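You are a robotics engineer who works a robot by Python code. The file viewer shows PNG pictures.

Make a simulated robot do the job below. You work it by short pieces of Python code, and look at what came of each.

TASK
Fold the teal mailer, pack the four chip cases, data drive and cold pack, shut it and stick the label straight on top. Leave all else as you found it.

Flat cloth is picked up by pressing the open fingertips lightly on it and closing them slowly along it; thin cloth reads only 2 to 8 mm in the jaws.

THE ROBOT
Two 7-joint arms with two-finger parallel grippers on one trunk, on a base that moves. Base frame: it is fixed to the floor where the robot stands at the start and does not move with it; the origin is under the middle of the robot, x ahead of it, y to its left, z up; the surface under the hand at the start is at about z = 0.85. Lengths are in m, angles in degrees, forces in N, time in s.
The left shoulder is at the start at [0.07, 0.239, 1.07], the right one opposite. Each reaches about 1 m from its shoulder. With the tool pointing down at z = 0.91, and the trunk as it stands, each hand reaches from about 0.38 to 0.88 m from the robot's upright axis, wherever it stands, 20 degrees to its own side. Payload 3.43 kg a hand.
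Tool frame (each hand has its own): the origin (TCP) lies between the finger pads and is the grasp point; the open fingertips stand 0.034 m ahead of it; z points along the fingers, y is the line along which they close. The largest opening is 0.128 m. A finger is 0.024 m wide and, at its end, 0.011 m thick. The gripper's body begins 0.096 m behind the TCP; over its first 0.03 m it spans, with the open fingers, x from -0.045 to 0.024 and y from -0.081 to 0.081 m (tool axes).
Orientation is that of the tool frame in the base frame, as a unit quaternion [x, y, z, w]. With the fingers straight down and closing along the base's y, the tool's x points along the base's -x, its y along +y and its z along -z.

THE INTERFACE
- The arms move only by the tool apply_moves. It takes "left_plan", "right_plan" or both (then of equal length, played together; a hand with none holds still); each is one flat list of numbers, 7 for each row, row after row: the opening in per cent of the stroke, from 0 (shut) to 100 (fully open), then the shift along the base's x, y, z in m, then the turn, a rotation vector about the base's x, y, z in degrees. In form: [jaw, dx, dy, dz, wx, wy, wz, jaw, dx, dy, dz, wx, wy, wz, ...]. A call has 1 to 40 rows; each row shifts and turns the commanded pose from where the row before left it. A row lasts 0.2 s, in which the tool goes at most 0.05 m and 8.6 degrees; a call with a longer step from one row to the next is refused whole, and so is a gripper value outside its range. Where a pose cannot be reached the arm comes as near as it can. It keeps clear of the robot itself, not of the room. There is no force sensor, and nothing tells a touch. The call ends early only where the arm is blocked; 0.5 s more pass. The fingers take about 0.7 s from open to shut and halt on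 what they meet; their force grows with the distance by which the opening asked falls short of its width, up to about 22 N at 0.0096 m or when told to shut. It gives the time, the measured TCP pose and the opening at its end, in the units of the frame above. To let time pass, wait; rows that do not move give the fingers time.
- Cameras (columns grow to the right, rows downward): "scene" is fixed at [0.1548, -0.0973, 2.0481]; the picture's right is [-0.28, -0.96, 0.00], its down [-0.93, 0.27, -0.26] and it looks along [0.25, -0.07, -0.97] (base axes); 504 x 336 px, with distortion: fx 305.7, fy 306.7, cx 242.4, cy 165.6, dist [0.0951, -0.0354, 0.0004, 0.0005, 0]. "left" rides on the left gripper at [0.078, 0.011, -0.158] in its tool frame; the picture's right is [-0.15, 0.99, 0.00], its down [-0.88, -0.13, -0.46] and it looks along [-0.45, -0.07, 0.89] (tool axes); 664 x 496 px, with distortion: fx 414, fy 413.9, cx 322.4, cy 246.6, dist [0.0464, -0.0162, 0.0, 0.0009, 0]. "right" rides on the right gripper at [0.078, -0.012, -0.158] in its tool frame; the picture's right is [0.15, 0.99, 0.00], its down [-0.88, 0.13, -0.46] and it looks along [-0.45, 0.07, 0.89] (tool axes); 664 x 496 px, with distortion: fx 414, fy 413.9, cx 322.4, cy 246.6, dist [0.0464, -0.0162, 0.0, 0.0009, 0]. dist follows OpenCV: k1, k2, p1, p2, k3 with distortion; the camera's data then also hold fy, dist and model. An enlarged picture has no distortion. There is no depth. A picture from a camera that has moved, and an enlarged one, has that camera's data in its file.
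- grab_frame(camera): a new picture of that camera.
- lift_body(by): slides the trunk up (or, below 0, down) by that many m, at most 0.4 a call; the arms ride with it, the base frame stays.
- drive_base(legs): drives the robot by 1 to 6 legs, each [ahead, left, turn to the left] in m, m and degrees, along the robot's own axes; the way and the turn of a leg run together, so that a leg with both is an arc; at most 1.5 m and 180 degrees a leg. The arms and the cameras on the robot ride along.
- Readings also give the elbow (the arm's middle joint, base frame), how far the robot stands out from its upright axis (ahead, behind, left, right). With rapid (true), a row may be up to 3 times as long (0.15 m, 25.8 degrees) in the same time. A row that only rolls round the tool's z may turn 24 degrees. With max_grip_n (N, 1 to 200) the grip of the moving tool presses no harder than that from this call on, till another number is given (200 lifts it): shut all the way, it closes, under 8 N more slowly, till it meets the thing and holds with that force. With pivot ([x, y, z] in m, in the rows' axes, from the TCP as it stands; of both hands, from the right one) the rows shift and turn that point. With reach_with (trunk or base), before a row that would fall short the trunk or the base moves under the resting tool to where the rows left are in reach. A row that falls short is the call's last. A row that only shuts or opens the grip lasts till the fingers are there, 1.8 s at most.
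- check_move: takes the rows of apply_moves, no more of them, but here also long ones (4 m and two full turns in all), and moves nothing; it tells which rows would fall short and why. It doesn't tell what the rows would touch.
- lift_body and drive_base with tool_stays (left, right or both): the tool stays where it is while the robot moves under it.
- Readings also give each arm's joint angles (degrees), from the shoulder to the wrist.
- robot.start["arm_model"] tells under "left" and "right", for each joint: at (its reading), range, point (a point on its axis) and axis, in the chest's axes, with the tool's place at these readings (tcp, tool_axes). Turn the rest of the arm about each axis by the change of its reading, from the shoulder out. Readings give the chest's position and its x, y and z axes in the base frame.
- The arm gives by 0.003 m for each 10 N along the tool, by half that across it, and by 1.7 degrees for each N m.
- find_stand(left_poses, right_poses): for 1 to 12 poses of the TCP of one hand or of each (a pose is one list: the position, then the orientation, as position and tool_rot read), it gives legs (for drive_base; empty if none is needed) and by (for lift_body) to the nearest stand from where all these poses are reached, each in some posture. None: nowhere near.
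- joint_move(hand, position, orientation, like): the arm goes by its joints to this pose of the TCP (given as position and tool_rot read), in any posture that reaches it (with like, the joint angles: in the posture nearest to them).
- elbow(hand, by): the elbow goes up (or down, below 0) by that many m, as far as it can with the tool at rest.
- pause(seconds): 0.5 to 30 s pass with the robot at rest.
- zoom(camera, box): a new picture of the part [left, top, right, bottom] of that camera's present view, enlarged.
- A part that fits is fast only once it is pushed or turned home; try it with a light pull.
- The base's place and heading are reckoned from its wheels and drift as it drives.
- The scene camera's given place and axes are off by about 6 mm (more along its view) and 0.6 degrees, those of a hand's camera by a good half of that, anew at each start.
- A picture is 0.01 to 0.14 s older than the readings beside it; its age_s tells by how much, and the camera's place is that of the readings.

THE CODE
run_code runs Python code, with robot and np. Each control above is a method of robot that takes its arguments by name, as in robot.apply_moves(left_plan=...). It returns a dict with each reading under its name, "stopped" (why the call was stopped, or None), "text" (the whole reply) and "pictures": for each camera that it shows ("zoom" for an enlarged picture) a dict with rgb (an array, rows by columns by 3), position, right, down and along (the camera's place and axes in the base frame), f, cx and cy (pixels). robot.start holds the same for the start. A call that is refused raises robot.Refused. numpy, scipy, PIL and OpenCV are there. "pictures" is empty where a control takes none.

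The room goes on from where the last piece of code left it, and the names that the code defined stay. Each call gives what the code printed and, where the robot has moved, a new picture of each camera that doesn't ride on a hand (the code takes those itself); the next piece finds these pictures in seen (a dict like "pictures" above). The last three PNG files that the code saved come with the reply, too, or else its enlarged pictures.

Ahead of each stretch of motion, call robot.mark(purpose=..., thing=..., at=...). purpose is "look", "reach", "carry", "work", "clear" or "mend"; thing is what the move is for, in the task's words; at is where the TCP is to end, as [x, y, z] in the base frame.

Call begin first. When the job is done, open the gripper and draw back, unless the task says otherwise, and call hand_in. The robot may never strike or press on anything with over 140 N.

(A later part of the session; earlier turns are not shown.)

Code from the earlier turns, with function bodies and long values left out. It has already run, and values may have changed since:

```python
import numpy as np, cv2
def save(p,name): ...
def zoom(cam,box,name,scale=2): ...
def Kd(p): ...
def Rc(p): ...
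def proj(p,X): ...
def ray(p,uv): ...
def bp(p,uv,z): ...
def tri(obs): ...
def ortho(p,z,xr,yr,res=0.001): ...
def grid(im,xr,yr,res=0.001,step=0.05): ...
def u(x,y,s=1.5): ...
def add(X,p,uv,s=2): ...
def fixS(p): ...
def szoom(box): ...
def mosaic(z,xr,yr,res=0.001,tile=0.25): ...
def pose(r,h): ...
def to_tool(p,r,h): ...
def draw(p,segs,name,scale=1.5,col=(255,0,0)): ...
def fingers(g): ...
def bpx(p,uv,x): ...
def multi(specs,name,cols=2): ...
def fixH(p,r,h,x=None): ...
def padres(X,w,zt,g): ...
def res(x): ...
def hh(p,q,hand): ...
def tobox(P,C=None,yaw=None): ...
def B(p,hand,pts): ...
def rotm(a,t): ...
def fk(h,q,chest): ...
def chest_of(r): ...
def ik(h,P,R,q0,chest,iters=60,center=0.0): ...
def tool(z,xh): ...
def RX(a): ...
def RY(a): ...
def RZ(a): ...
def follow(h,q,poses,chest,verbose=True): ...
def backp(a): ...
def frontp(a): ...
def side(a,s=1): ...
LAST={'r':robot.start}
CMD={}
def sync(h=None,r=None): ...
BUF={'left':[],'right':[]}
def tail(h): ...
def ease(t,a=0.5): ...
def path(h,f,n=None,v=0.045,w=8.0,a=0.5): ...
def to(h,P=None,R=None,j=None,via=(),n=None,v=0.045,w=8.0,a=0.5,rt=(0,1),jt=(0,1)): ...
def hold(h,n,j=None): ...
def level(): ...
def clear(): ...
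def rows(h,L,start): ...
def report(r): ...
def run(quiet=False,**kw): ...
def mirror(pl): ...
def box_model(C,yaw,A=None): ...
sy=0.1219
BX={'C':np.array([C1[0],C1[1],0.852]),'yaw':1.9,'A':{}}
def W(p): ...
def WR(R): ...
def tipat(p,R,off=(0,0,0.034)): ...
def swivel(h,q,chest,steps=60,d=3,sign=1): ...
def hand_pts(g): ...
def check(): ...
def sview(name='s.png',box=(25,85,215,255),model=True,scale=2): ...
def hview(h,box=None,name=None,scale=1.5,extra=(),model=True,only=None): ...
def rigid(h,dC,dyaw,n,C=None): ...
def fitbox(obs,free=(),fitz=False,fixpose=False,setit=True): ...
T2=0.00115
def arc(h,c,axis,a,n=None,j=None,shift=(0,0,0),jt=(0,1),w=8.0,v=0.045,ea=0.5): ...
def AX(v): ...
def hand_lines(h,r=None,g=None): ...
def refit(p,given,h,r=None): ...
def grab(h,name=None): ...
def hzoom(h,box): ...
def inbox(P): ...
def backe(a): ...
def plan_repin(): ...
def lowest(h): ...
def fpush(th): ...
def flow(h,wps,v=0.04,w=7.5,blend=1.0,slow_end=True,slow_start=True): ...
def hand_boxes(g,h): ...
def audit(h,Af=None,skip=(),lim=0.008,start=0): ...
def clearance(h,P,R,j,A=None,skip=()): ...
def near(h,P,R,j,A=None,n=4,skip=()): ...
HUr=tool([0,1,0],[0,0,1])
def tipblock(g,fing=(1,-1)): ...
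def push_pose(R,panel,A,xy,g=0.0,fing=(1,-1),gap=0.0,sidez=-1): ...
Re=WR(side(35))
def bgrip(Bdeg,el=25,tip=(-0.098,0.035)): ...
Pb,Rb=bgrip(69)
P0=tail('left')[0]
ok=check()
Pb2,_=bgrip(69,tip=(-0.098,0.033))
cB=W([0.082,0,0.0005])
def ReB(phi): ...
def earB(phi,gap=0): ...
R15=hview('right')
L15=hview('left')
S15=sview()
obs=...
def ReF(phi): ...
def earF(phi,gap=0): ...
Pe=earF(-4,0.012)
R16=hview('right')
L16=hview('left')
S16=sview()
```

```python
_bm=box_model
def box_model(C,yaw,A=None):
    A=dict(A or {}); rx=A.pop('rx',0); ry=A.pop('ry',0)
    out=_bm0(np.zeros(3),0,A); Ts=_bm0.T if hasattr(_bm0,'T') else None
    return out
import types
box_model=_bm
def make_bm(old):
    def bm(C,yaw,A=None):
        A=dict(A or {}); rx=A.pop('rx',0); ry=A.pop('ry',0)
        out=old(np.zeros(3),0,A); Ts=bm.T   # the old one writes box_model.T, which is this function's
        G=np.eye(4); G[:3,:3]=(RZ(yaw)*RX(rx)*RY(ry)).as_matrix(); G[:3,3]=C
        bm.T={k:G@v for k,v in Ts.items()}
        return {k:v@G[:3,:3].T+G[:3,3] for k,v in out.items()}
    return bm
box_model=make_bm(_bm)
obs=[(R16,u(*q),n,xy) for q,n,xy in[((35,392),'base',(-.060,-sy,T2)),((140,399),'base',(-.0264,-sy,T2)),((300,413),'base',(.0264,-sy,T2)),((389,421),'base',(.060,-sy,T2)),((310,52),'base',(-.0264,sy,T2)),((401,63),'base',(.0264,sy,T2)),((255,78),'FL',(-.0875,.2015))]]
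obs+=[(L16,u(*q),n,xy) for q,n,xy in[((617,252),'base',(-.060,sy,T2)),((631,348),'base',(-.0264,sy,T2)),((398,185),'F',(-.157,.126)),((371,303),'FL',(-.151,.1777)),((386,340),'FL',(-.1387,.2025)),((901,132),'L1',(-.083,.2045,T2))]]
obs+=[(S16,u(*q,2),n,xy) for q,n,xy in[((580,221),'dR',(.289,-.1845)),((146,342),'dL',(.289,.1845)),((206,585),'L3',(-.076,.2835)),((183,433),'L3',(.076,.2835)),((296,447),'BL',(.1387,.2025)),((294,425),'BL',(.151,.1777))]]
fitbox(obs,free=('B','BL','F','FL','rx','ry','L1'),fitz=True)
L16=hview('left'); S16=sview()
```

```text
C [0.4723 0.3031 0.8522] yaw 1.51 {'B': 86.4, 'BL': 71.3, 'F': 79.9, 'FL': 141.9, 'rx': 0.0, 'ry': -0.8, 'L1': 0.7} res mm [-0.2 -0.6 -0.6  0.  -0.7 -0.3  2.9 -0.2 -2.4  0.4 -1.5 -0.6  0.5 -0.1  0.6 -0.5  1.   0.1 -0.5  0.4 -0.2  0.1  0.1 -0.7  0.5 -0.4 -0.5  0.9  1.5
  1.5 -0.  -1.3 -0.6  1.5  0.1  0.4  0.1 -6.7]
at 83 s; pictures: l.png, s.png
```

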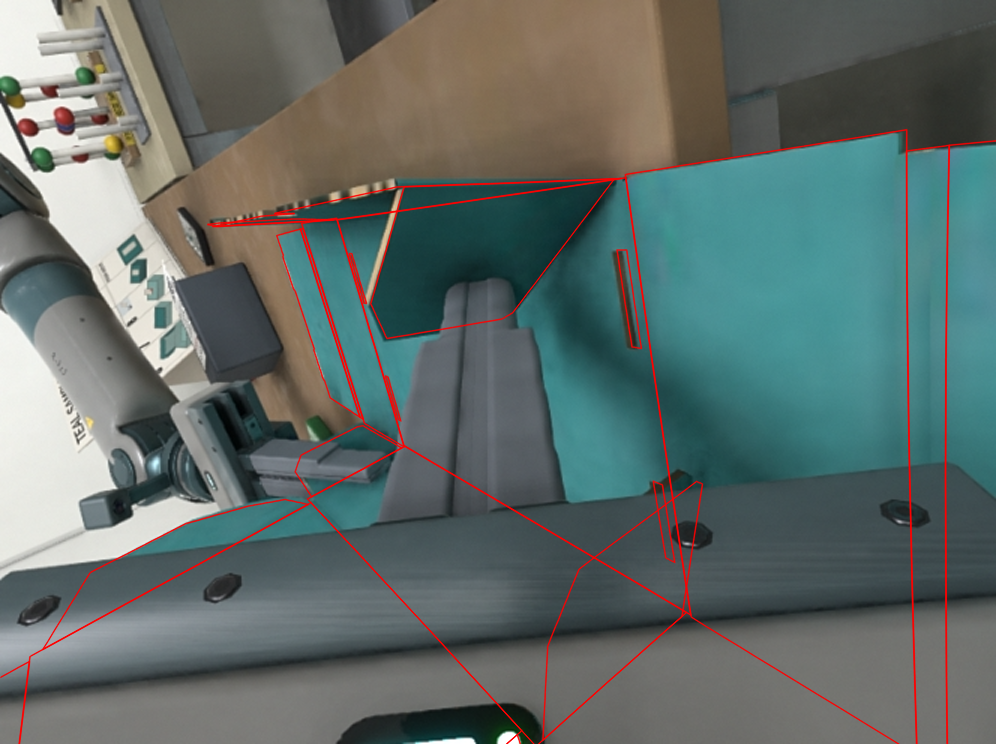

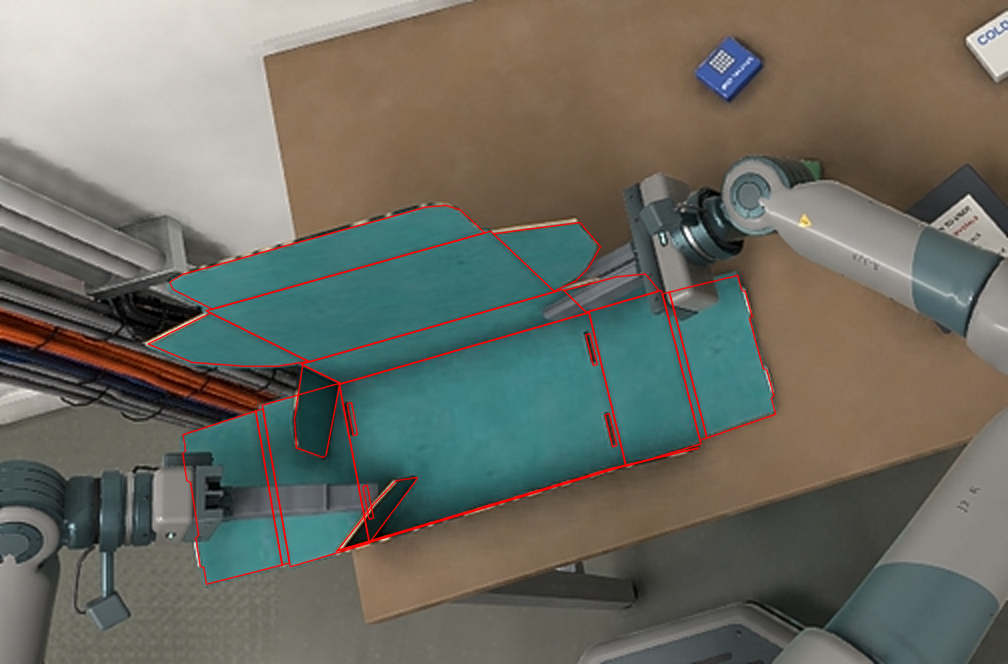

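```python
BX['C'][2]=0.851; BX['A'].update(rx=0,ry=0,L1=0,BL=76,FL=76)
def lpush(th,el=None,r=0.060):
    el=3*th/90 if el is None else el; R=WR(side(el))
    return push_pose(R,'L1',{'L1':th},(0,0.128+r)),R
clear()
def tipP(p,R): return tipat(W(p),R)
R35=WR(side(35)); R0h=WR(side(0)); R15=WR(side(15))
flow('left',[(earF(100,0.008),ReF(100),0),(tipP([-0.015,0.21,0.04],R35),WR(side(30)),0),(tipP([0,0.312,0.025],R15),WR(side(10)),0),(tipP([0,0.310,-0.027],R0h),R0h,0),(tipP([0,0.19,-0.024],R0h),R0h,0)],blend=1.0)
n0=len(BUF['left'])
audit('left',lambda i:{'FL':120 if i<1 else 76})
to('right',tail('right')[0]+[0,0,-0.0028],n=2)
cB=W([0.082,0,0.0005]); arc('right',cB,AX([0,-1,0]),-13,n=4)
audit('right',lambda i:{'B':86.4-13*np.clip((i-1)/4,0,1)},skip=('B','BR'))
for th in(8,20,45,70,90): print(th,np.round(inbox(lpush(th)[0]),3),near('left',*lpush(th),0,{'L1':th,'B':73}))
print(check())
```

```text
0 [-0.039  0.138  0.06 ] [(-0.9, ('FL', 'finger-1')), (4.2, ('FL', 'finger+1'))]
1 [-0.029  0.174  0.06 ] [(-3.2, ('FL', 'finger-1')), (1.6, ('FL', 'finger+1'))]
10 [-0.     0.243 -0.024] [(5.3, ('L3', 'finger-1'))]
11 [-0.     0.224 -0.024] [(4.9, ('L3', 'finger-1'))]
8 [-0.     0.222 -0.001] [(-2.9, ('L3', 'finger-1')), (-1.3, ('L1', 'finger-1')), (0.3, ('L2', 'finger-1')), (8.6, ('L1', 'finger+1'))]
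20 [-0.     0.22   0.012] [(-1.5, ('L1', 'finger-1')), (2.3, ('L2', 'finger-1')), (4.7, ('L3', 'finger-1')), (7.6, ('L1', 'finger+1'))]
45 [-0.     0.208  0.039] [(-1.4, ('L1', 'finger-1')), (4.3, ('L2', 'finger-1')), (4.5, ('L1', 'finger+1')), (9.2, ('L3', 'finger-1'))]
70 [-0.     0.186  0.056] [(-0.7, ('L1', 'finger-1')), (2.3, ('L1', 'finger+1')), (5.3, ('L2', 'finger-1')), (6.8, ('FL', 'finger+1'))]
90 [-0.     0.163  0.062] [(-0.2, ('L1', 'finger-1')), (0.3, ('L1', 'finger+1')), (2.5, ('FL', 'finger+1')), (4.2, ('FL', 'finger-1'))]
12 rows; every row is in reach
True
at 83 s; pictures: scene
```

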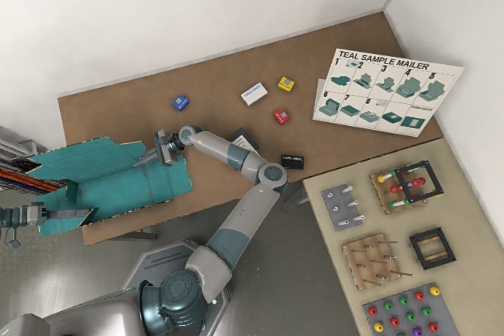

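```python
BUF['left']=[]
flow('left',[(earF(100,0.008),ReF(100),0),(tipP([-0.015,0.21,0.04],R35),WR(side(30)),0),(tipP([0,0.318,0.027],R15),WR(side(10)),0),(tipP([0,0.316,-0.030],R0h),R0h,0,2),(tipP([0,0.19,-0.026],R0h),R0h,0)],blend=1.0)
print(np.round([inbox(P+R.apply([0,0,0.034])) for P,R,j in BUF['left']],3))
assert check()
robot.mark(purpose='reach',thing='teal mailer: left side wall',at=tail('left')[0].tolist())
r=run(); BX['A'].update(B=73.5)
R17=hview('right'); L17=hview('left'); S17=sview()
```

```text
[[-0.043  0.11   0.04 ]
 [-0.031  0.145  0.041]
 [-0.022  0.181  0.042]
 [-0.014  0.216  0.041]
 [-0.009  0.25   0.037]
 [-0.004  0.285  0.033]
 [-0.001  0.313  0.025]
 [-0.     0.317  0.   ]
 [ 0.     0.312 -0.025]
 [-0.     0.282 -0.029]
 [ 0.     0.245 -0.028]
 [-0.     0.208 -0.027]
 [-0.     0.19  -0.026]]
13 rows; every row is in reach
left pos [0.4634 0.5263 0.8233] err mm [-3.  -0.7 -1.7] rot err [-0.   0.2  0.2] open 0.0001 q [2.6, 29.1, -0.6, 90.9, 118.8, -87.5, 3.1] elb [0.1163, 0.7517, 0.8378]
right pos [0.5708 0.1748 0.8958] err mm [ 2.7 -1.1  1.5] rot err [-0.  -0.1 -0.3] open 0.0026 q [59.0, 49.3, -76.3, 92.5, -43.3, 54.9, -67.1] elb [0.334, -0.2354, 1.0594]
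t 86.3 stopped None
at 86 s; pictures: scene, r.png, l.png, s.png
```

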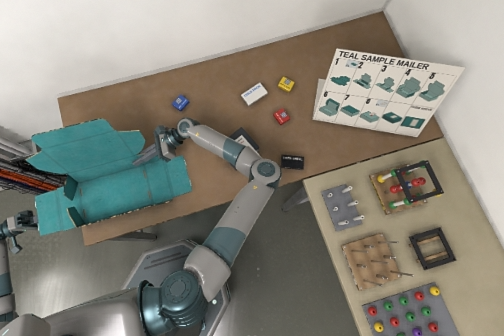

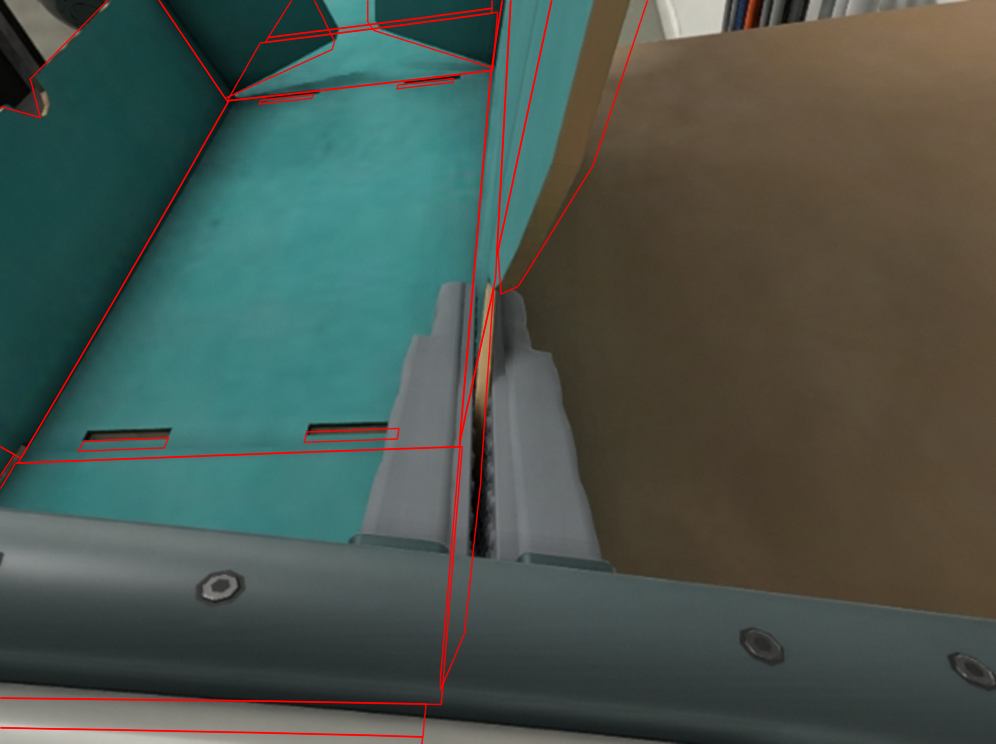

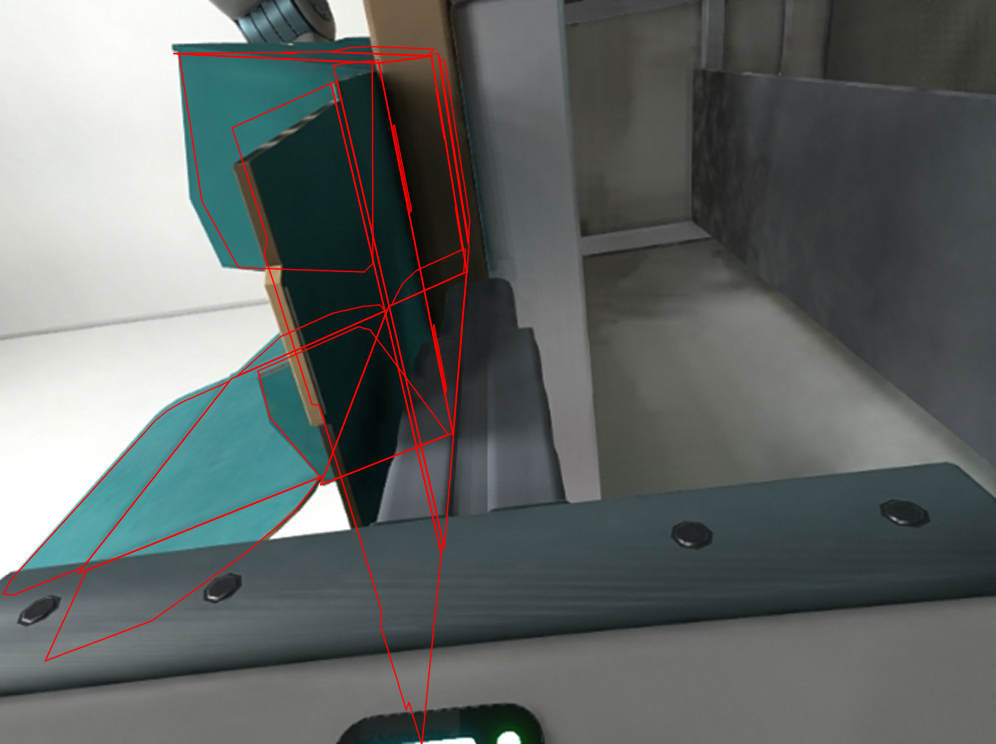

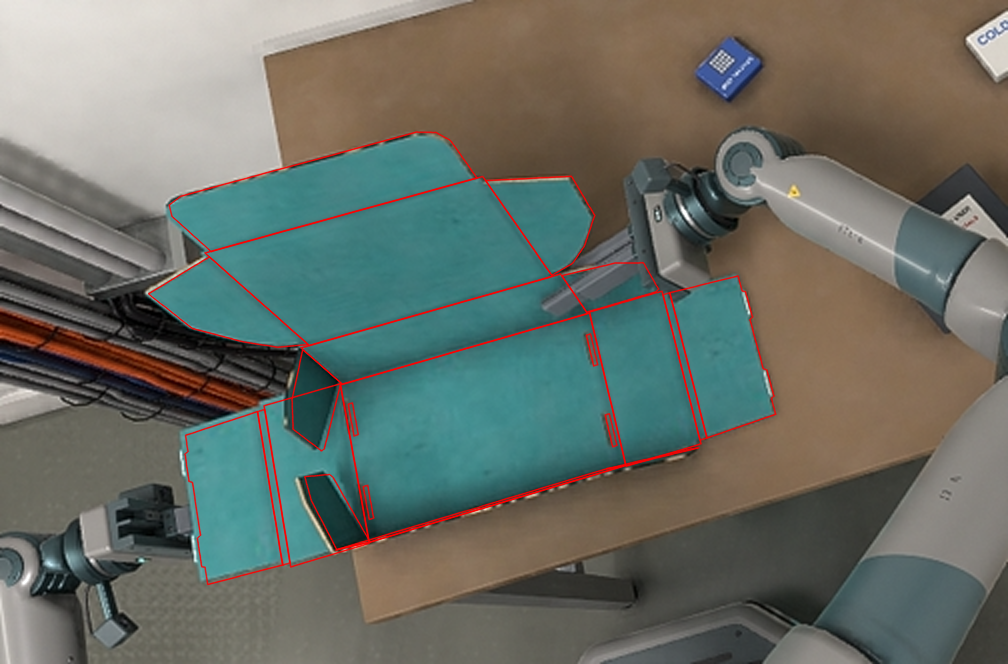

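```python
BX['C'][1]+=0.001; BX['A'].update(F=78,FL=73,BL=75)
clear()
to('left',*lpush(6),n=2)
path('left',lambda t:(*lpush(6+82*t),0),n=10,a=0.3)
assert check()
robot.mark(purpose='work',thing='teal mailer: left side wall',at=tail('left')[0].tolist())
r=run(); BX['A'].update(L1=88,FL=89,BL=89)
R18=hview('right'); L18=hview('left'); S18=sview()
```

```text
12 rows; every row is in reach
left pos [0.4675 0.4712 0.9107] err mm [-0.4  1.5 -1.9] rot err [ 0.2 -0.  -0.1] open 0.0001 q [5.4, 30.3, -3.1, 107.9, 114.8, -78.2, 20.1] elb [0.1347, 0.7583, 0.8434]
right pos [0.5707 0.1745 0.8963] err mm [ 2.6 -1.4  2. ] rot err [0.4 0.  0.5] open 0.0026 q [58.9, 49.1, -76.1, 91.9, -42.8, 55.9, -67.8] elb [0.3347, -0.2404, 1.0599]
t 89.3 stopped None
at 89 s; pictures: scene, r.png, l.png, s.png
```

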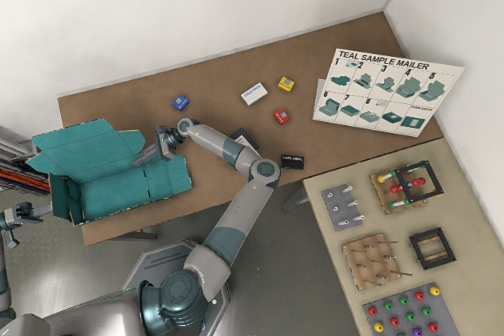

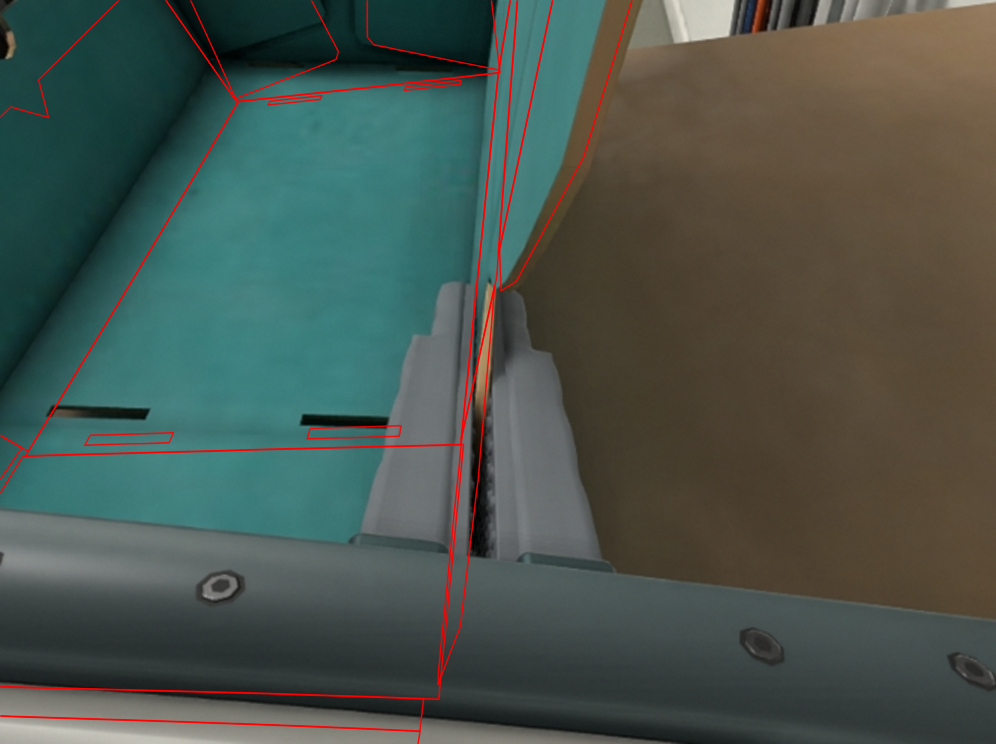

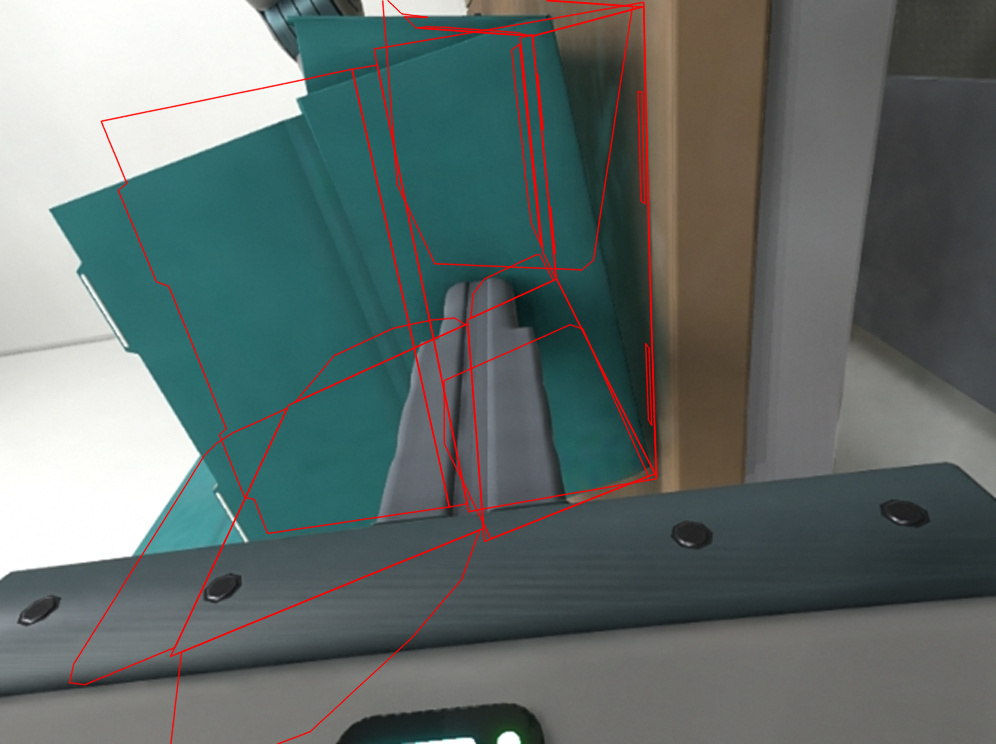

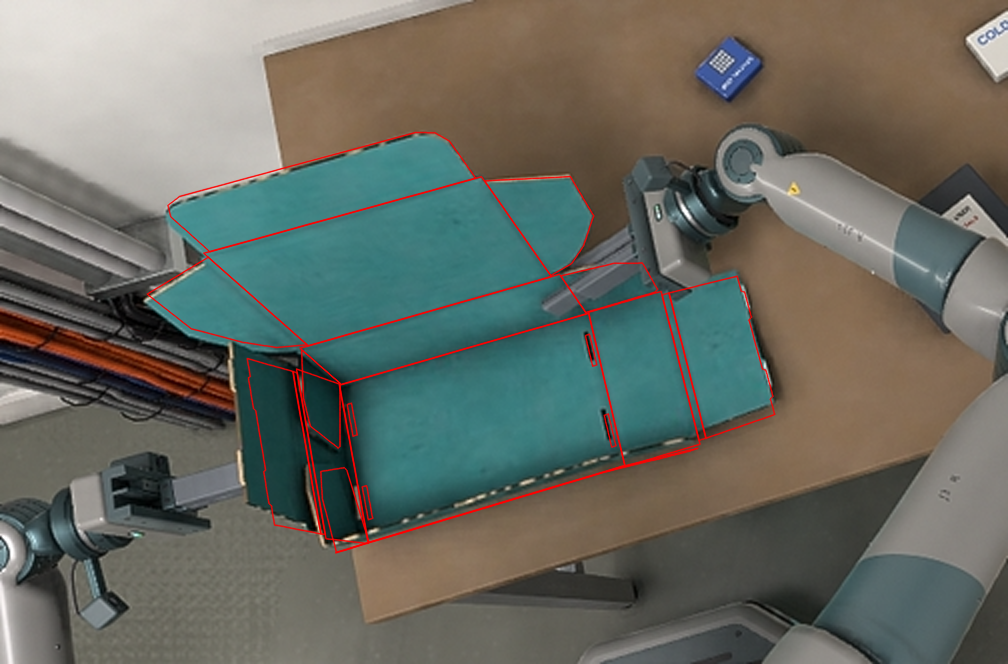

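```python
obs=[(R18,u(*q),n,xy) for q,n,xy in[((50,412),'base',(-.060,-sy,T2)),((148,414),'base',(-.0264,-sy,T2)),((302,420),'base',(.0264,-sy,T2)),((397,68),'base',(.0264,sy,T2))]]
obs+=[(L18,u(*q),n,xy) for q,n,xy in[((49,209),'L3',(-.076,.2835)),((298,97),'L1',(-.083,.2045,-T2)),((292,16),'F',(-.157,.126)),((553,16),'L1',(-.083,.128)),((128,352),'L3',(-.029,.2866)),((652,475),'L1',(.083,.128)),((77,271),'L3',(-.0574,.2866))]]
obs+=[(S18,u(*q,2),n,xy) for q,n,xy in[((570,176),'dR',(.289,-.1845)),((147,298),'dL',(.289,.1845)),((737,271),'R3',(.076,-.2835)),((774,400),'R3',(-.076,-.2835))]]
sav=dict(BX); sav['A']=dict(BX['A']); sav['C']=BX['C'].copy()
fitbox(obs,free=('B','F','rx','ry','L1'),fitz=True)
hview('left'); hview('right')
```

```text
C [0.4733 0.3014 0.8644] yaw 2.50 {'B': 82.3, 'F': 73.0, 'rx': 0.2, 'ry': 7.9, 'L1': 85.3} res mm [-0.1  0.7  0.2  1.   0.5  0.6  0.2  2.   0.4 -0.2  0.1  1.2 -1.   0.1 -0.4  0.2 -0.4  0.1 -1.2 -0.8 -0.1  0.  -0.1 -1.2 -1.   1.  -0.8 -0.7 -1.
  2.8]
at 89 s; pictures: l.png, r.png
```

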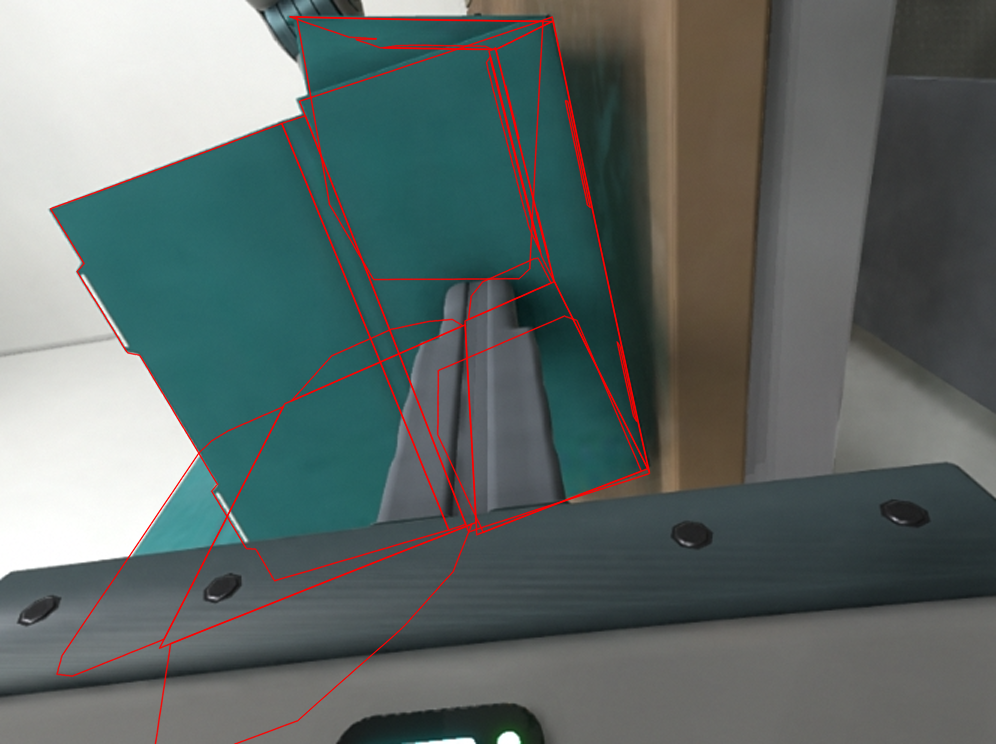

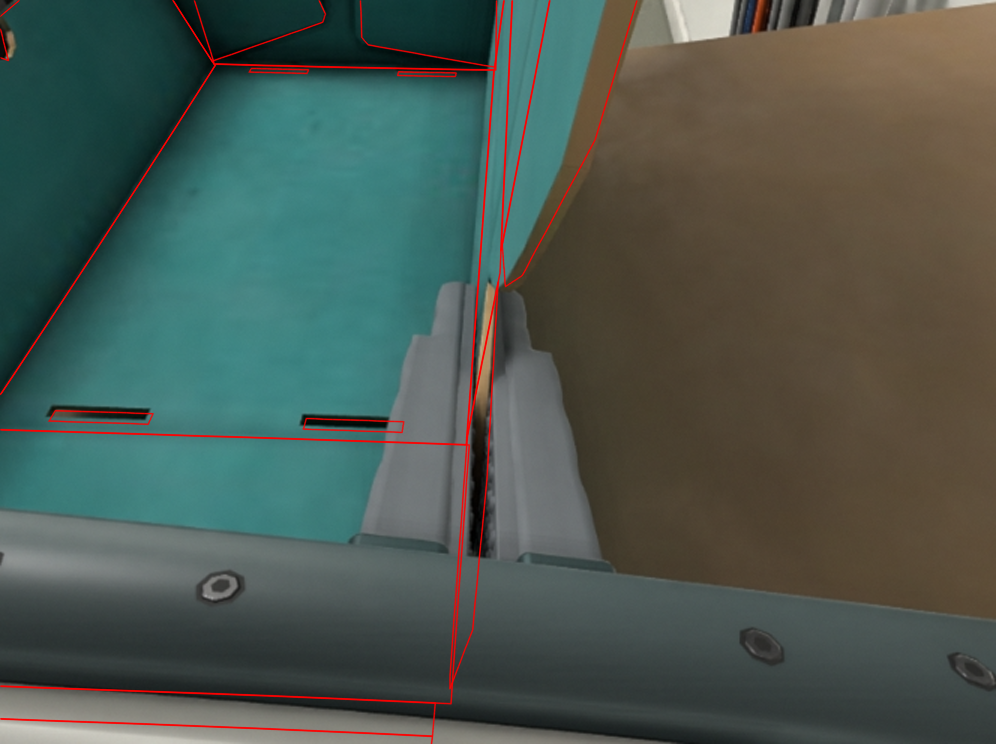

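```python
box_model(BX['C'],BX['yaw'],BX['A']); cB=(box_model.T['base']@np.array([0.082,0,0,1]))[:3]; print(cB)
BX['yaw']=2.3
BX['C']=cB-AX([0.082,0,0]); BX['C'][2]=0.851; BX['A'].update(rx=0,ry=0,B=88,L1=90,F=76,FL=90,BL=90); print(BX['C'])
def twofinger(psi,el,s=1,r=0.054,gapA=0.0,X=0.0):
    n='L' if s==1 else 'R'; R=WR(side(el,s)); A={n+'1':90,n+'2':psi/2,n+'3':psi/2}
    fA,fB=(1,-1) if s==1 else(-1,1)
    def err(g):
        P=push_pose(R,n+'3',A,(X,s*(0.2117+r)),g,(fB,)); Q=inbox(P+R.apply(tipblock(g,(fA,))))
        return (s*Q[:,1]).min()-(0.128+T2+gapA),P
    e0,_=err(0.02); e1,_=err(0.06); g=0.02-e0*0.04/(e1-e0); P=err(g)[1]
    return P,R,g/0.00128,A
def elof(psi): return float(np.interp(psi,[0,30,60,90,120,180],[0,24,47,68,86,90]))
for psi in(15,30,45,60,75,90,105,120,135,150,165,180):
    P,R,j,A=twofinger(psi,elof(psi)); zA=inbox(P+R.apply([0,j*0.00064,0.034]))[2]
    print(psi,np.round(inbox(P),3),'g %.3f zA %.3f'%(j*0.00128,zA),near('left',P,R,j,A,5,skip=('FL','BL')))
```

```text
[0.5544 0.305  0.8531]
[0.4725 0.3017 0.851 ]
15 [0.    0.156 0.106] g 0.066 zA 0.067 [(0.0, ('L3', 'finger-1')), (0.4, ('L1', 'finger+1')), (8.4, ('L2', 'finger+1')), (15.6, ('L3', 'finger+1')), (47.9, ('L2', 'finger-1'))]
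30 [0.    0.147 0.111] g 0.065 zA 0.067 [(0.1, ('L3', 'finger-1')), (0.7, ('L1', 'finger+1')), (8.1, ('L2', 'finger+1')), (15.2, ('L3', 'finger+1')), (47.8, ('L2', 'finger-1'))]
45 [0.    0.138 0.112] g 0.065 zA 0.066 [(0.1, ('L3', 'finger-1')), (0.2, ('L1', 'finger+1')), (8.4, ('L2', 'finger+1')), (15.4, ('L3', 'finger+1')), (43.2, ('dL', 'body'))]
60 [0.    0.129 0.111] g 0.064 zA 0.065 [(0.0, ('L1', 'finger+1')), (0.1, ('L3', 'finger-1')), (7.8, ('L2', 'finger+1')), (14.7, ('L3', 'finger+1')), (42.5, ('dL', 'body'))]
75 [0.    0.121 0.108] g 0.063 zA 0.062 [(0.1, ('L3', 'finger-1')), (1.3, ('L1', 'finger+1')), (7.4, ('L2', 'finger+1')), (14.2, ('L3', 'finger+1')), (42.1, ('dL', 'body'))]
90 [0.    0.114 0.103] g 0.060 zA 0.060 [(0.0, ('L1', 'finger+1')), (0.0, ('L3', 'finger-1')), (6.1, ('L2', 'finger+1')), (12.7, ('L3', 'finger+1')), (42.0, ('dL', 'body'))]
105 [0.    0.109 0.096] g 0.057 zA 0.056 [(0.0, ('L3', 'finger-1')), (0.5, ('L1', 'finger+1')), (4.5, ('L2', 'finger+1')), (11.1, ('L3', 'finger+1')), (39.9, ('tuck', 'wrist'))]
120 [-0.     0.106  0.088] g 0.052 zA 0.052 [(0.1, ('L3', 'finger-1')), (0.2, ('L1', 'finger+1')), (1.7, ('L2', 'finger+1')), (8.2, ('L3', 'finger+1')), (39.5, ('tuck', 'wrist'))]
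135 [0.    0.108 0.077] g 0.045 zA 0.041 [(0.2, ('L1', 'finger+1')), (0.6, ('L3', 'finger-1')), (1.8, ('L2', 'finger+1')), (8.6, ('L3', 'finger+1')), (34.1, ('L2', 'finger-1'))]
150 [0.    0.113 0.067] g 0.035 zA 0.032 [(0.1, ('L1', 'finger+1')), (1.1, ('L3', 'finger-1')), (1.5, ('L2', 'finger+1')), (8.6, ('L3', 'finger+1')), (24.5, ('L2', 'finger-1'))]
165 [-0.     0.118  0.06 ] g 0.023 zA 0.025 [(0.1, ('L1', 'finger+1')), (0.5, ('L3', 'finger-1')), (0.9, ('L2', 'finger+1')), (8.0, ('L3', 'finger+1')), (13.0, ('L2', 'finger-1'))]
180 [0.    0.124 0.055] g 0.010 zA 0.021 [(-0.0, ('L2', 'finger+1')), (-0.0, ('L3', 'finger-1')), (-0.0, ('L1', 'finger+1')), (0.0, ('L2', 'finger-1')), (7.2, ('L3', 'finger+1'))]
at 89 s; pictures: none, as the robot has not moved
```

```python
from scipy.optimize import brentq
def roll_pose(psi,s=1,zA=0.046,**kw):
    def z(el):
        P,R,j,A=twofinger(psi,el,s,**kw); return inbox(P+R.apply([0,s*j*0.00064,0.034]))[2]-zA
    el=90 if z(90)<0 else brentq(z,2,90)
    return twofinger(psi,el,s,**kw)[:3]
def Apose(el,g,zA,s=1,gapA=0.0,X=0.0):
    R=WR(side(el,s)); Q=RZ(-BX['yaw']).apply(R.apply(tipblock(g,(s,)))); c=RZ(-BX['yaw']).apply(R.apply([0,s*g/2,0.034]))
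    return W([X,s*(0.128+T2+gapA-(s*Q[:,1]).min()),zA-c[2]]),R,g/0.00128
clear()
offL_=pose(LAST['r'],'left')[0]-CMD['left'][0]; print(offL_)
CMD['left']=(CMD['left'][0]+0.5*offL_,CMD['left'][1],0.)
to('right',tail('right')[0]+[0,0,-0.0015],n=1)
arc('right',W([0.082,0,0.0005]),AX([0,-1,0]),13.5,n=4)
to('left',*Apose(0,0.0,0.045,gapA=0.0015),n=4)
path('left',lambda t:Apose(-1,0.085*t,0.045,gapA=0.001),n=4)
to('left',*roll_pose(12),n=2)
path('left',lambda t:roll_pose(12+78*t),n=9,a=0.2)
print(np.round([np.r_[inbox(P),j] for P,R,j in BUF['left']],3))
assert check()
robot.mark(purpose='work',thing='teal mailer: left inner wall',at=tail('left')[0].tolist())
r=run(); BX['A'].update(L2=45,L3=45)
R19=hview('right'); L19=hview('left'); S19=sview()
```

```text
[-0.0004  0.0015 -0.0019]
[[ 0.002  0.168  0.057  0.   ]
 [ 0.001  0.167  0.053  0.   ]
 [ 0.     0.165  0.048  0.   ]
 [-0.     0.165  0.045  0.   ]
 [ 0.     0.164  0.053 13.489]
 [-0.     0.165  0.066 33.203]
 [-0.     0.165  0.078 52.917]
 [ 0.     0.165  0.087 66.406]
 [-0.     0.161  0.09  67.041]
 [-0.     0.157  0.093 67.676]
 [-0.     0.154  0.095 67.326]
 [-0.     0.149  0.097 66.648]
 [ 0.     0.144  0.098 65.585]
 [ 0.     0.14   0.098 64.113]
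 [-0.     0.135  0.098 62.252]
 [-0.     0.13   0.097 60.064]
 [-0.     0.126  0.096 57.651]
 [-0.     0.122  0.095 55.148]
 [ 0.     0.119  0.093 52.713]]
19 rows; every row is in reach
left pos [0.4675 0.4207 0.9476] err mm [-0.2 -0.3  3.7] rot err [ 0.1 -0.3  0.3] open 0.0683 q [39.2, 36.5, -33.2, 129.3, 79.2, -96.4, 71.6] elb [0.3108, 0.7834, 0.9504]
right pos [0.5607 0.174  0.897 ] err mm [ 2.5 -1.5  3.4] rot err [-0.5 -0.4  0.1] open 0.0026 q [56.8, 52.4, -74.7, 99.0, -48.5, 47.5, -75.1] elb [0.314, -0.2549, 1.0586]
t 93.7 stopped None
at 94 s; pictures: scene, r.png, l.png, s.png
```

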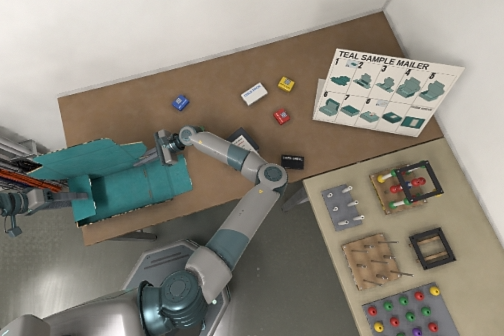

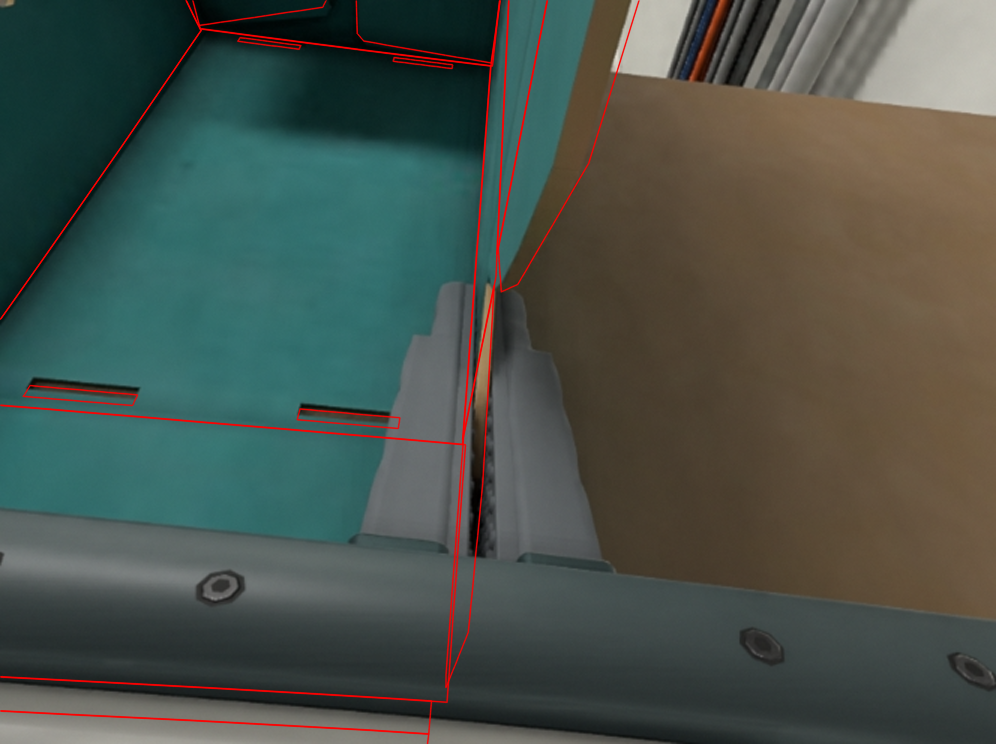

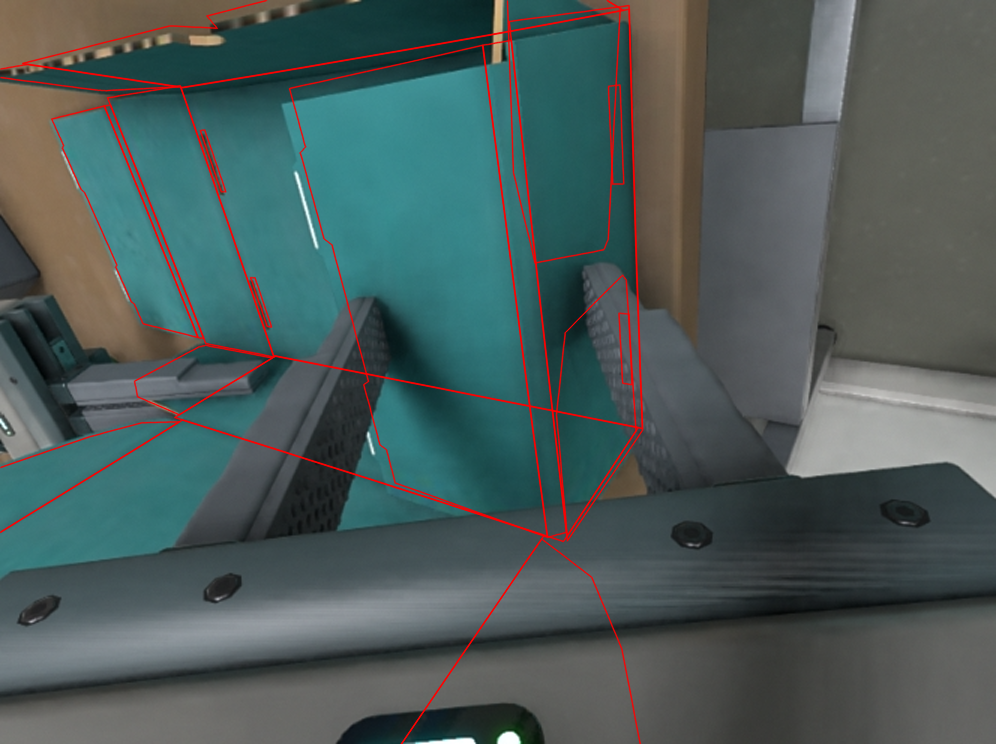

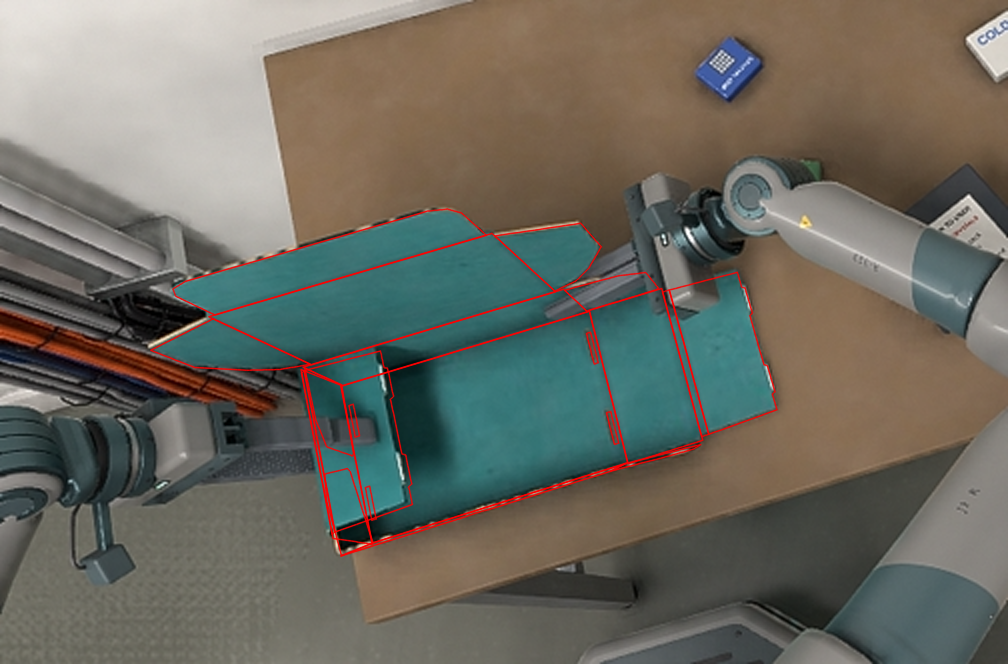

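```python
obs=[(R19,u(*q),n,xy) for q,n,xy in[((28,385),'base',(-.060,-sy,T2)),((136,394),'base',(-.0264,-sy,T2)),((299,410),'base',(.0264,-sy,T2)),((200,30),'base',(-.082,.126,T2))]]
obs+=[(L19,u(*q),n,xy) for q,n,xy in[((282,103),'L3',(-.076,.2835,-T2)),((492,64),'L3',(-.079,.2117,-T2)),((511,41),'L1',(-.083,.2045,-T2)),((629,19),'L1',(-.083,.128,-T2)),((297,172),'L3',(-.056,.285,-T2)),((318,247),'L3',(-.030,.285,-T2)),((386,490),'L3',(.076,.2835,-T2)),((52,121),'R3',(-.076,-.2835)),((190,40),'F',(-.157,.011))]]
fitbox(obs[:-1],free=('rx','ry','L1','L2','L3'),fitz=True)
L19=hview('left',[250,0,450,150],'z1.png',only=['F','FL','L1','L2','L3']); hview('left',None,'l.png')
```

```text
C [0.4749 0.3013 0.8514] yaw 2.02 {'rx': -0.0, 'ry': 0.4, 'L1': 90.5, 'L2': 113.6, 'L3': -31.7} res mm [ 0.3  1.1  0.8  1.5  1.3  1.3  3.5 -2.1 -0.6 -0.4 -0.5 -1.2 -0.2 -0.8  0.8 -1.4 -0.4 -0.8  0.   0.3  1.2  0.3 -1.5 -0.5]
at 94 s; pictures: z1.png, l.png
```

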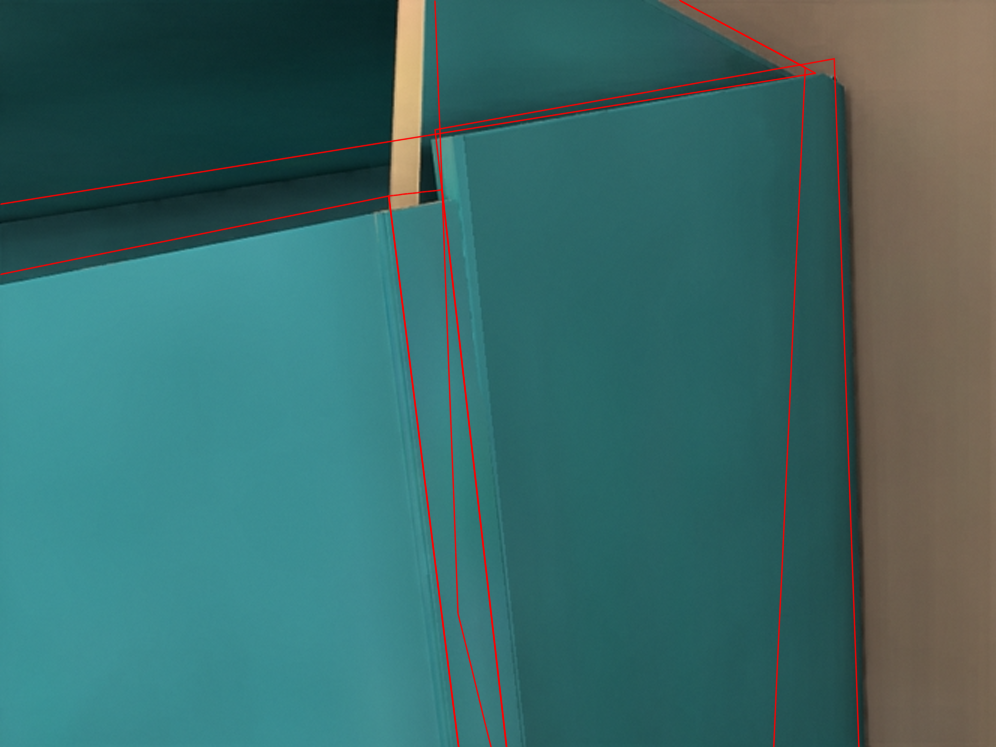

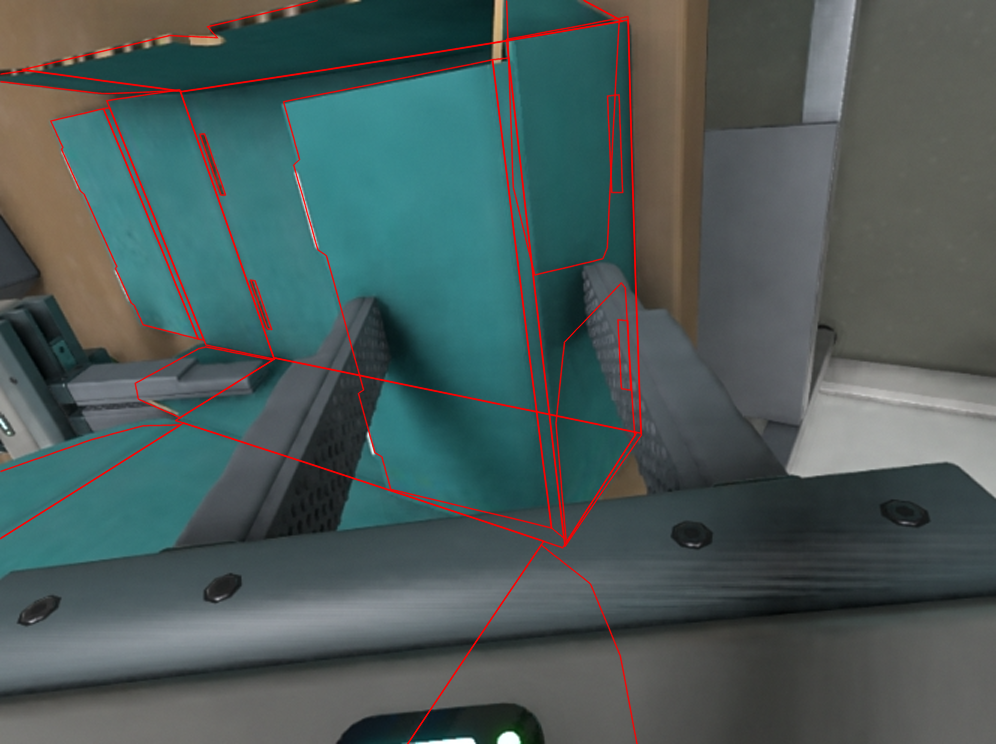

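```python
BX['C'][2]=0.851; BX['A'].update(rx=0,ry=0,L1=90,L2=45,L3=45)
clear()
path('left',lambda t:roll_pose(92+58*t,r=0.054),n=8,a=0.2)
assert check()
robot.mark(purpose='work',thing='teal mailer: left inner wall',at=tail('left')[0].tolist())
r=run(); BX['A'].update(L2=85,L3=65)
R20=hview('right',[130,0,360,100],'r.png',only=['L3','slotL0','slotL1','base']); L20=hview('left'); S20=sview(box=(50,150,130,235))
```

```text
8 rows; every row is in reach
STOPPED time: 95.9
left_position: [0.4742, 0.4082, 0.9486]
left_tool_rot: [-0.014, 0.999, -0.032, 0.0]
left_opening: 0.0649
left_joint angles: [70.2, 31.9, -68.8, 125.0, 81.5, -104.2, 90.1]
left_elbow: [0.4283, 0.7433, 1.092]
right_position: [0.5657, 0.1734, 0.897]
right_tool_rot: [0.599, 0.596, 0.361, -0.395]
right_opening: 0.0027
right_joint angles: [57.3, 52.2, -74.7, 98.7, -48.3, 47.9, -74.6]
right_elbow: [0.3156, -0.2549, 1.0571]
left joints allow a turn about the tool's z of: [260.0, -80.0]
trunk travel left (down, up): [-0.691, 0.249]
robot x, y, heading: [0.0007, 0.3039, 0.0]
stands out: [0.637, 0.299, 0.518, 0.64]
chest position: [0.003, 0.3037, 1.2064]
chest axes: [[1.0, 0.0018, -0.0035], [-0.0018, 1.0, -0.0001], [0.0035, 0.0001, 1.0]]
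stopped in row 8 (left hand): the arm was blocked; the commanded pose is now the measured one
left pos [0.4742 0.4082 0.9486] err mm [ 3.2 -4.6 30. ] rot err [-3.7 -0.1 -0.4] open 0.0649 q [70.2, 31.9, -68.8, 125.0, 81.5, -104.2, 90.1] elb [0.4283, 0.7433, 1.092]
right pos [0.5657 0.1734 0.897 ] err mm [ 7.5 -2.1  3.4] rot err [-0.5 -0.1  0.1] open 0.0027 q [57.3, 52.2, -74.7, 98.7, -48.3, 47.9, -74.6] elb [0.3156, -0.2549, 1.0571]
t 95.9 stopped stopped in row 8 (left hand): the arm was blocked; the commanded pose is now the measured one
at 96 s; pictures: scene, r.png, l.png, s.png
```

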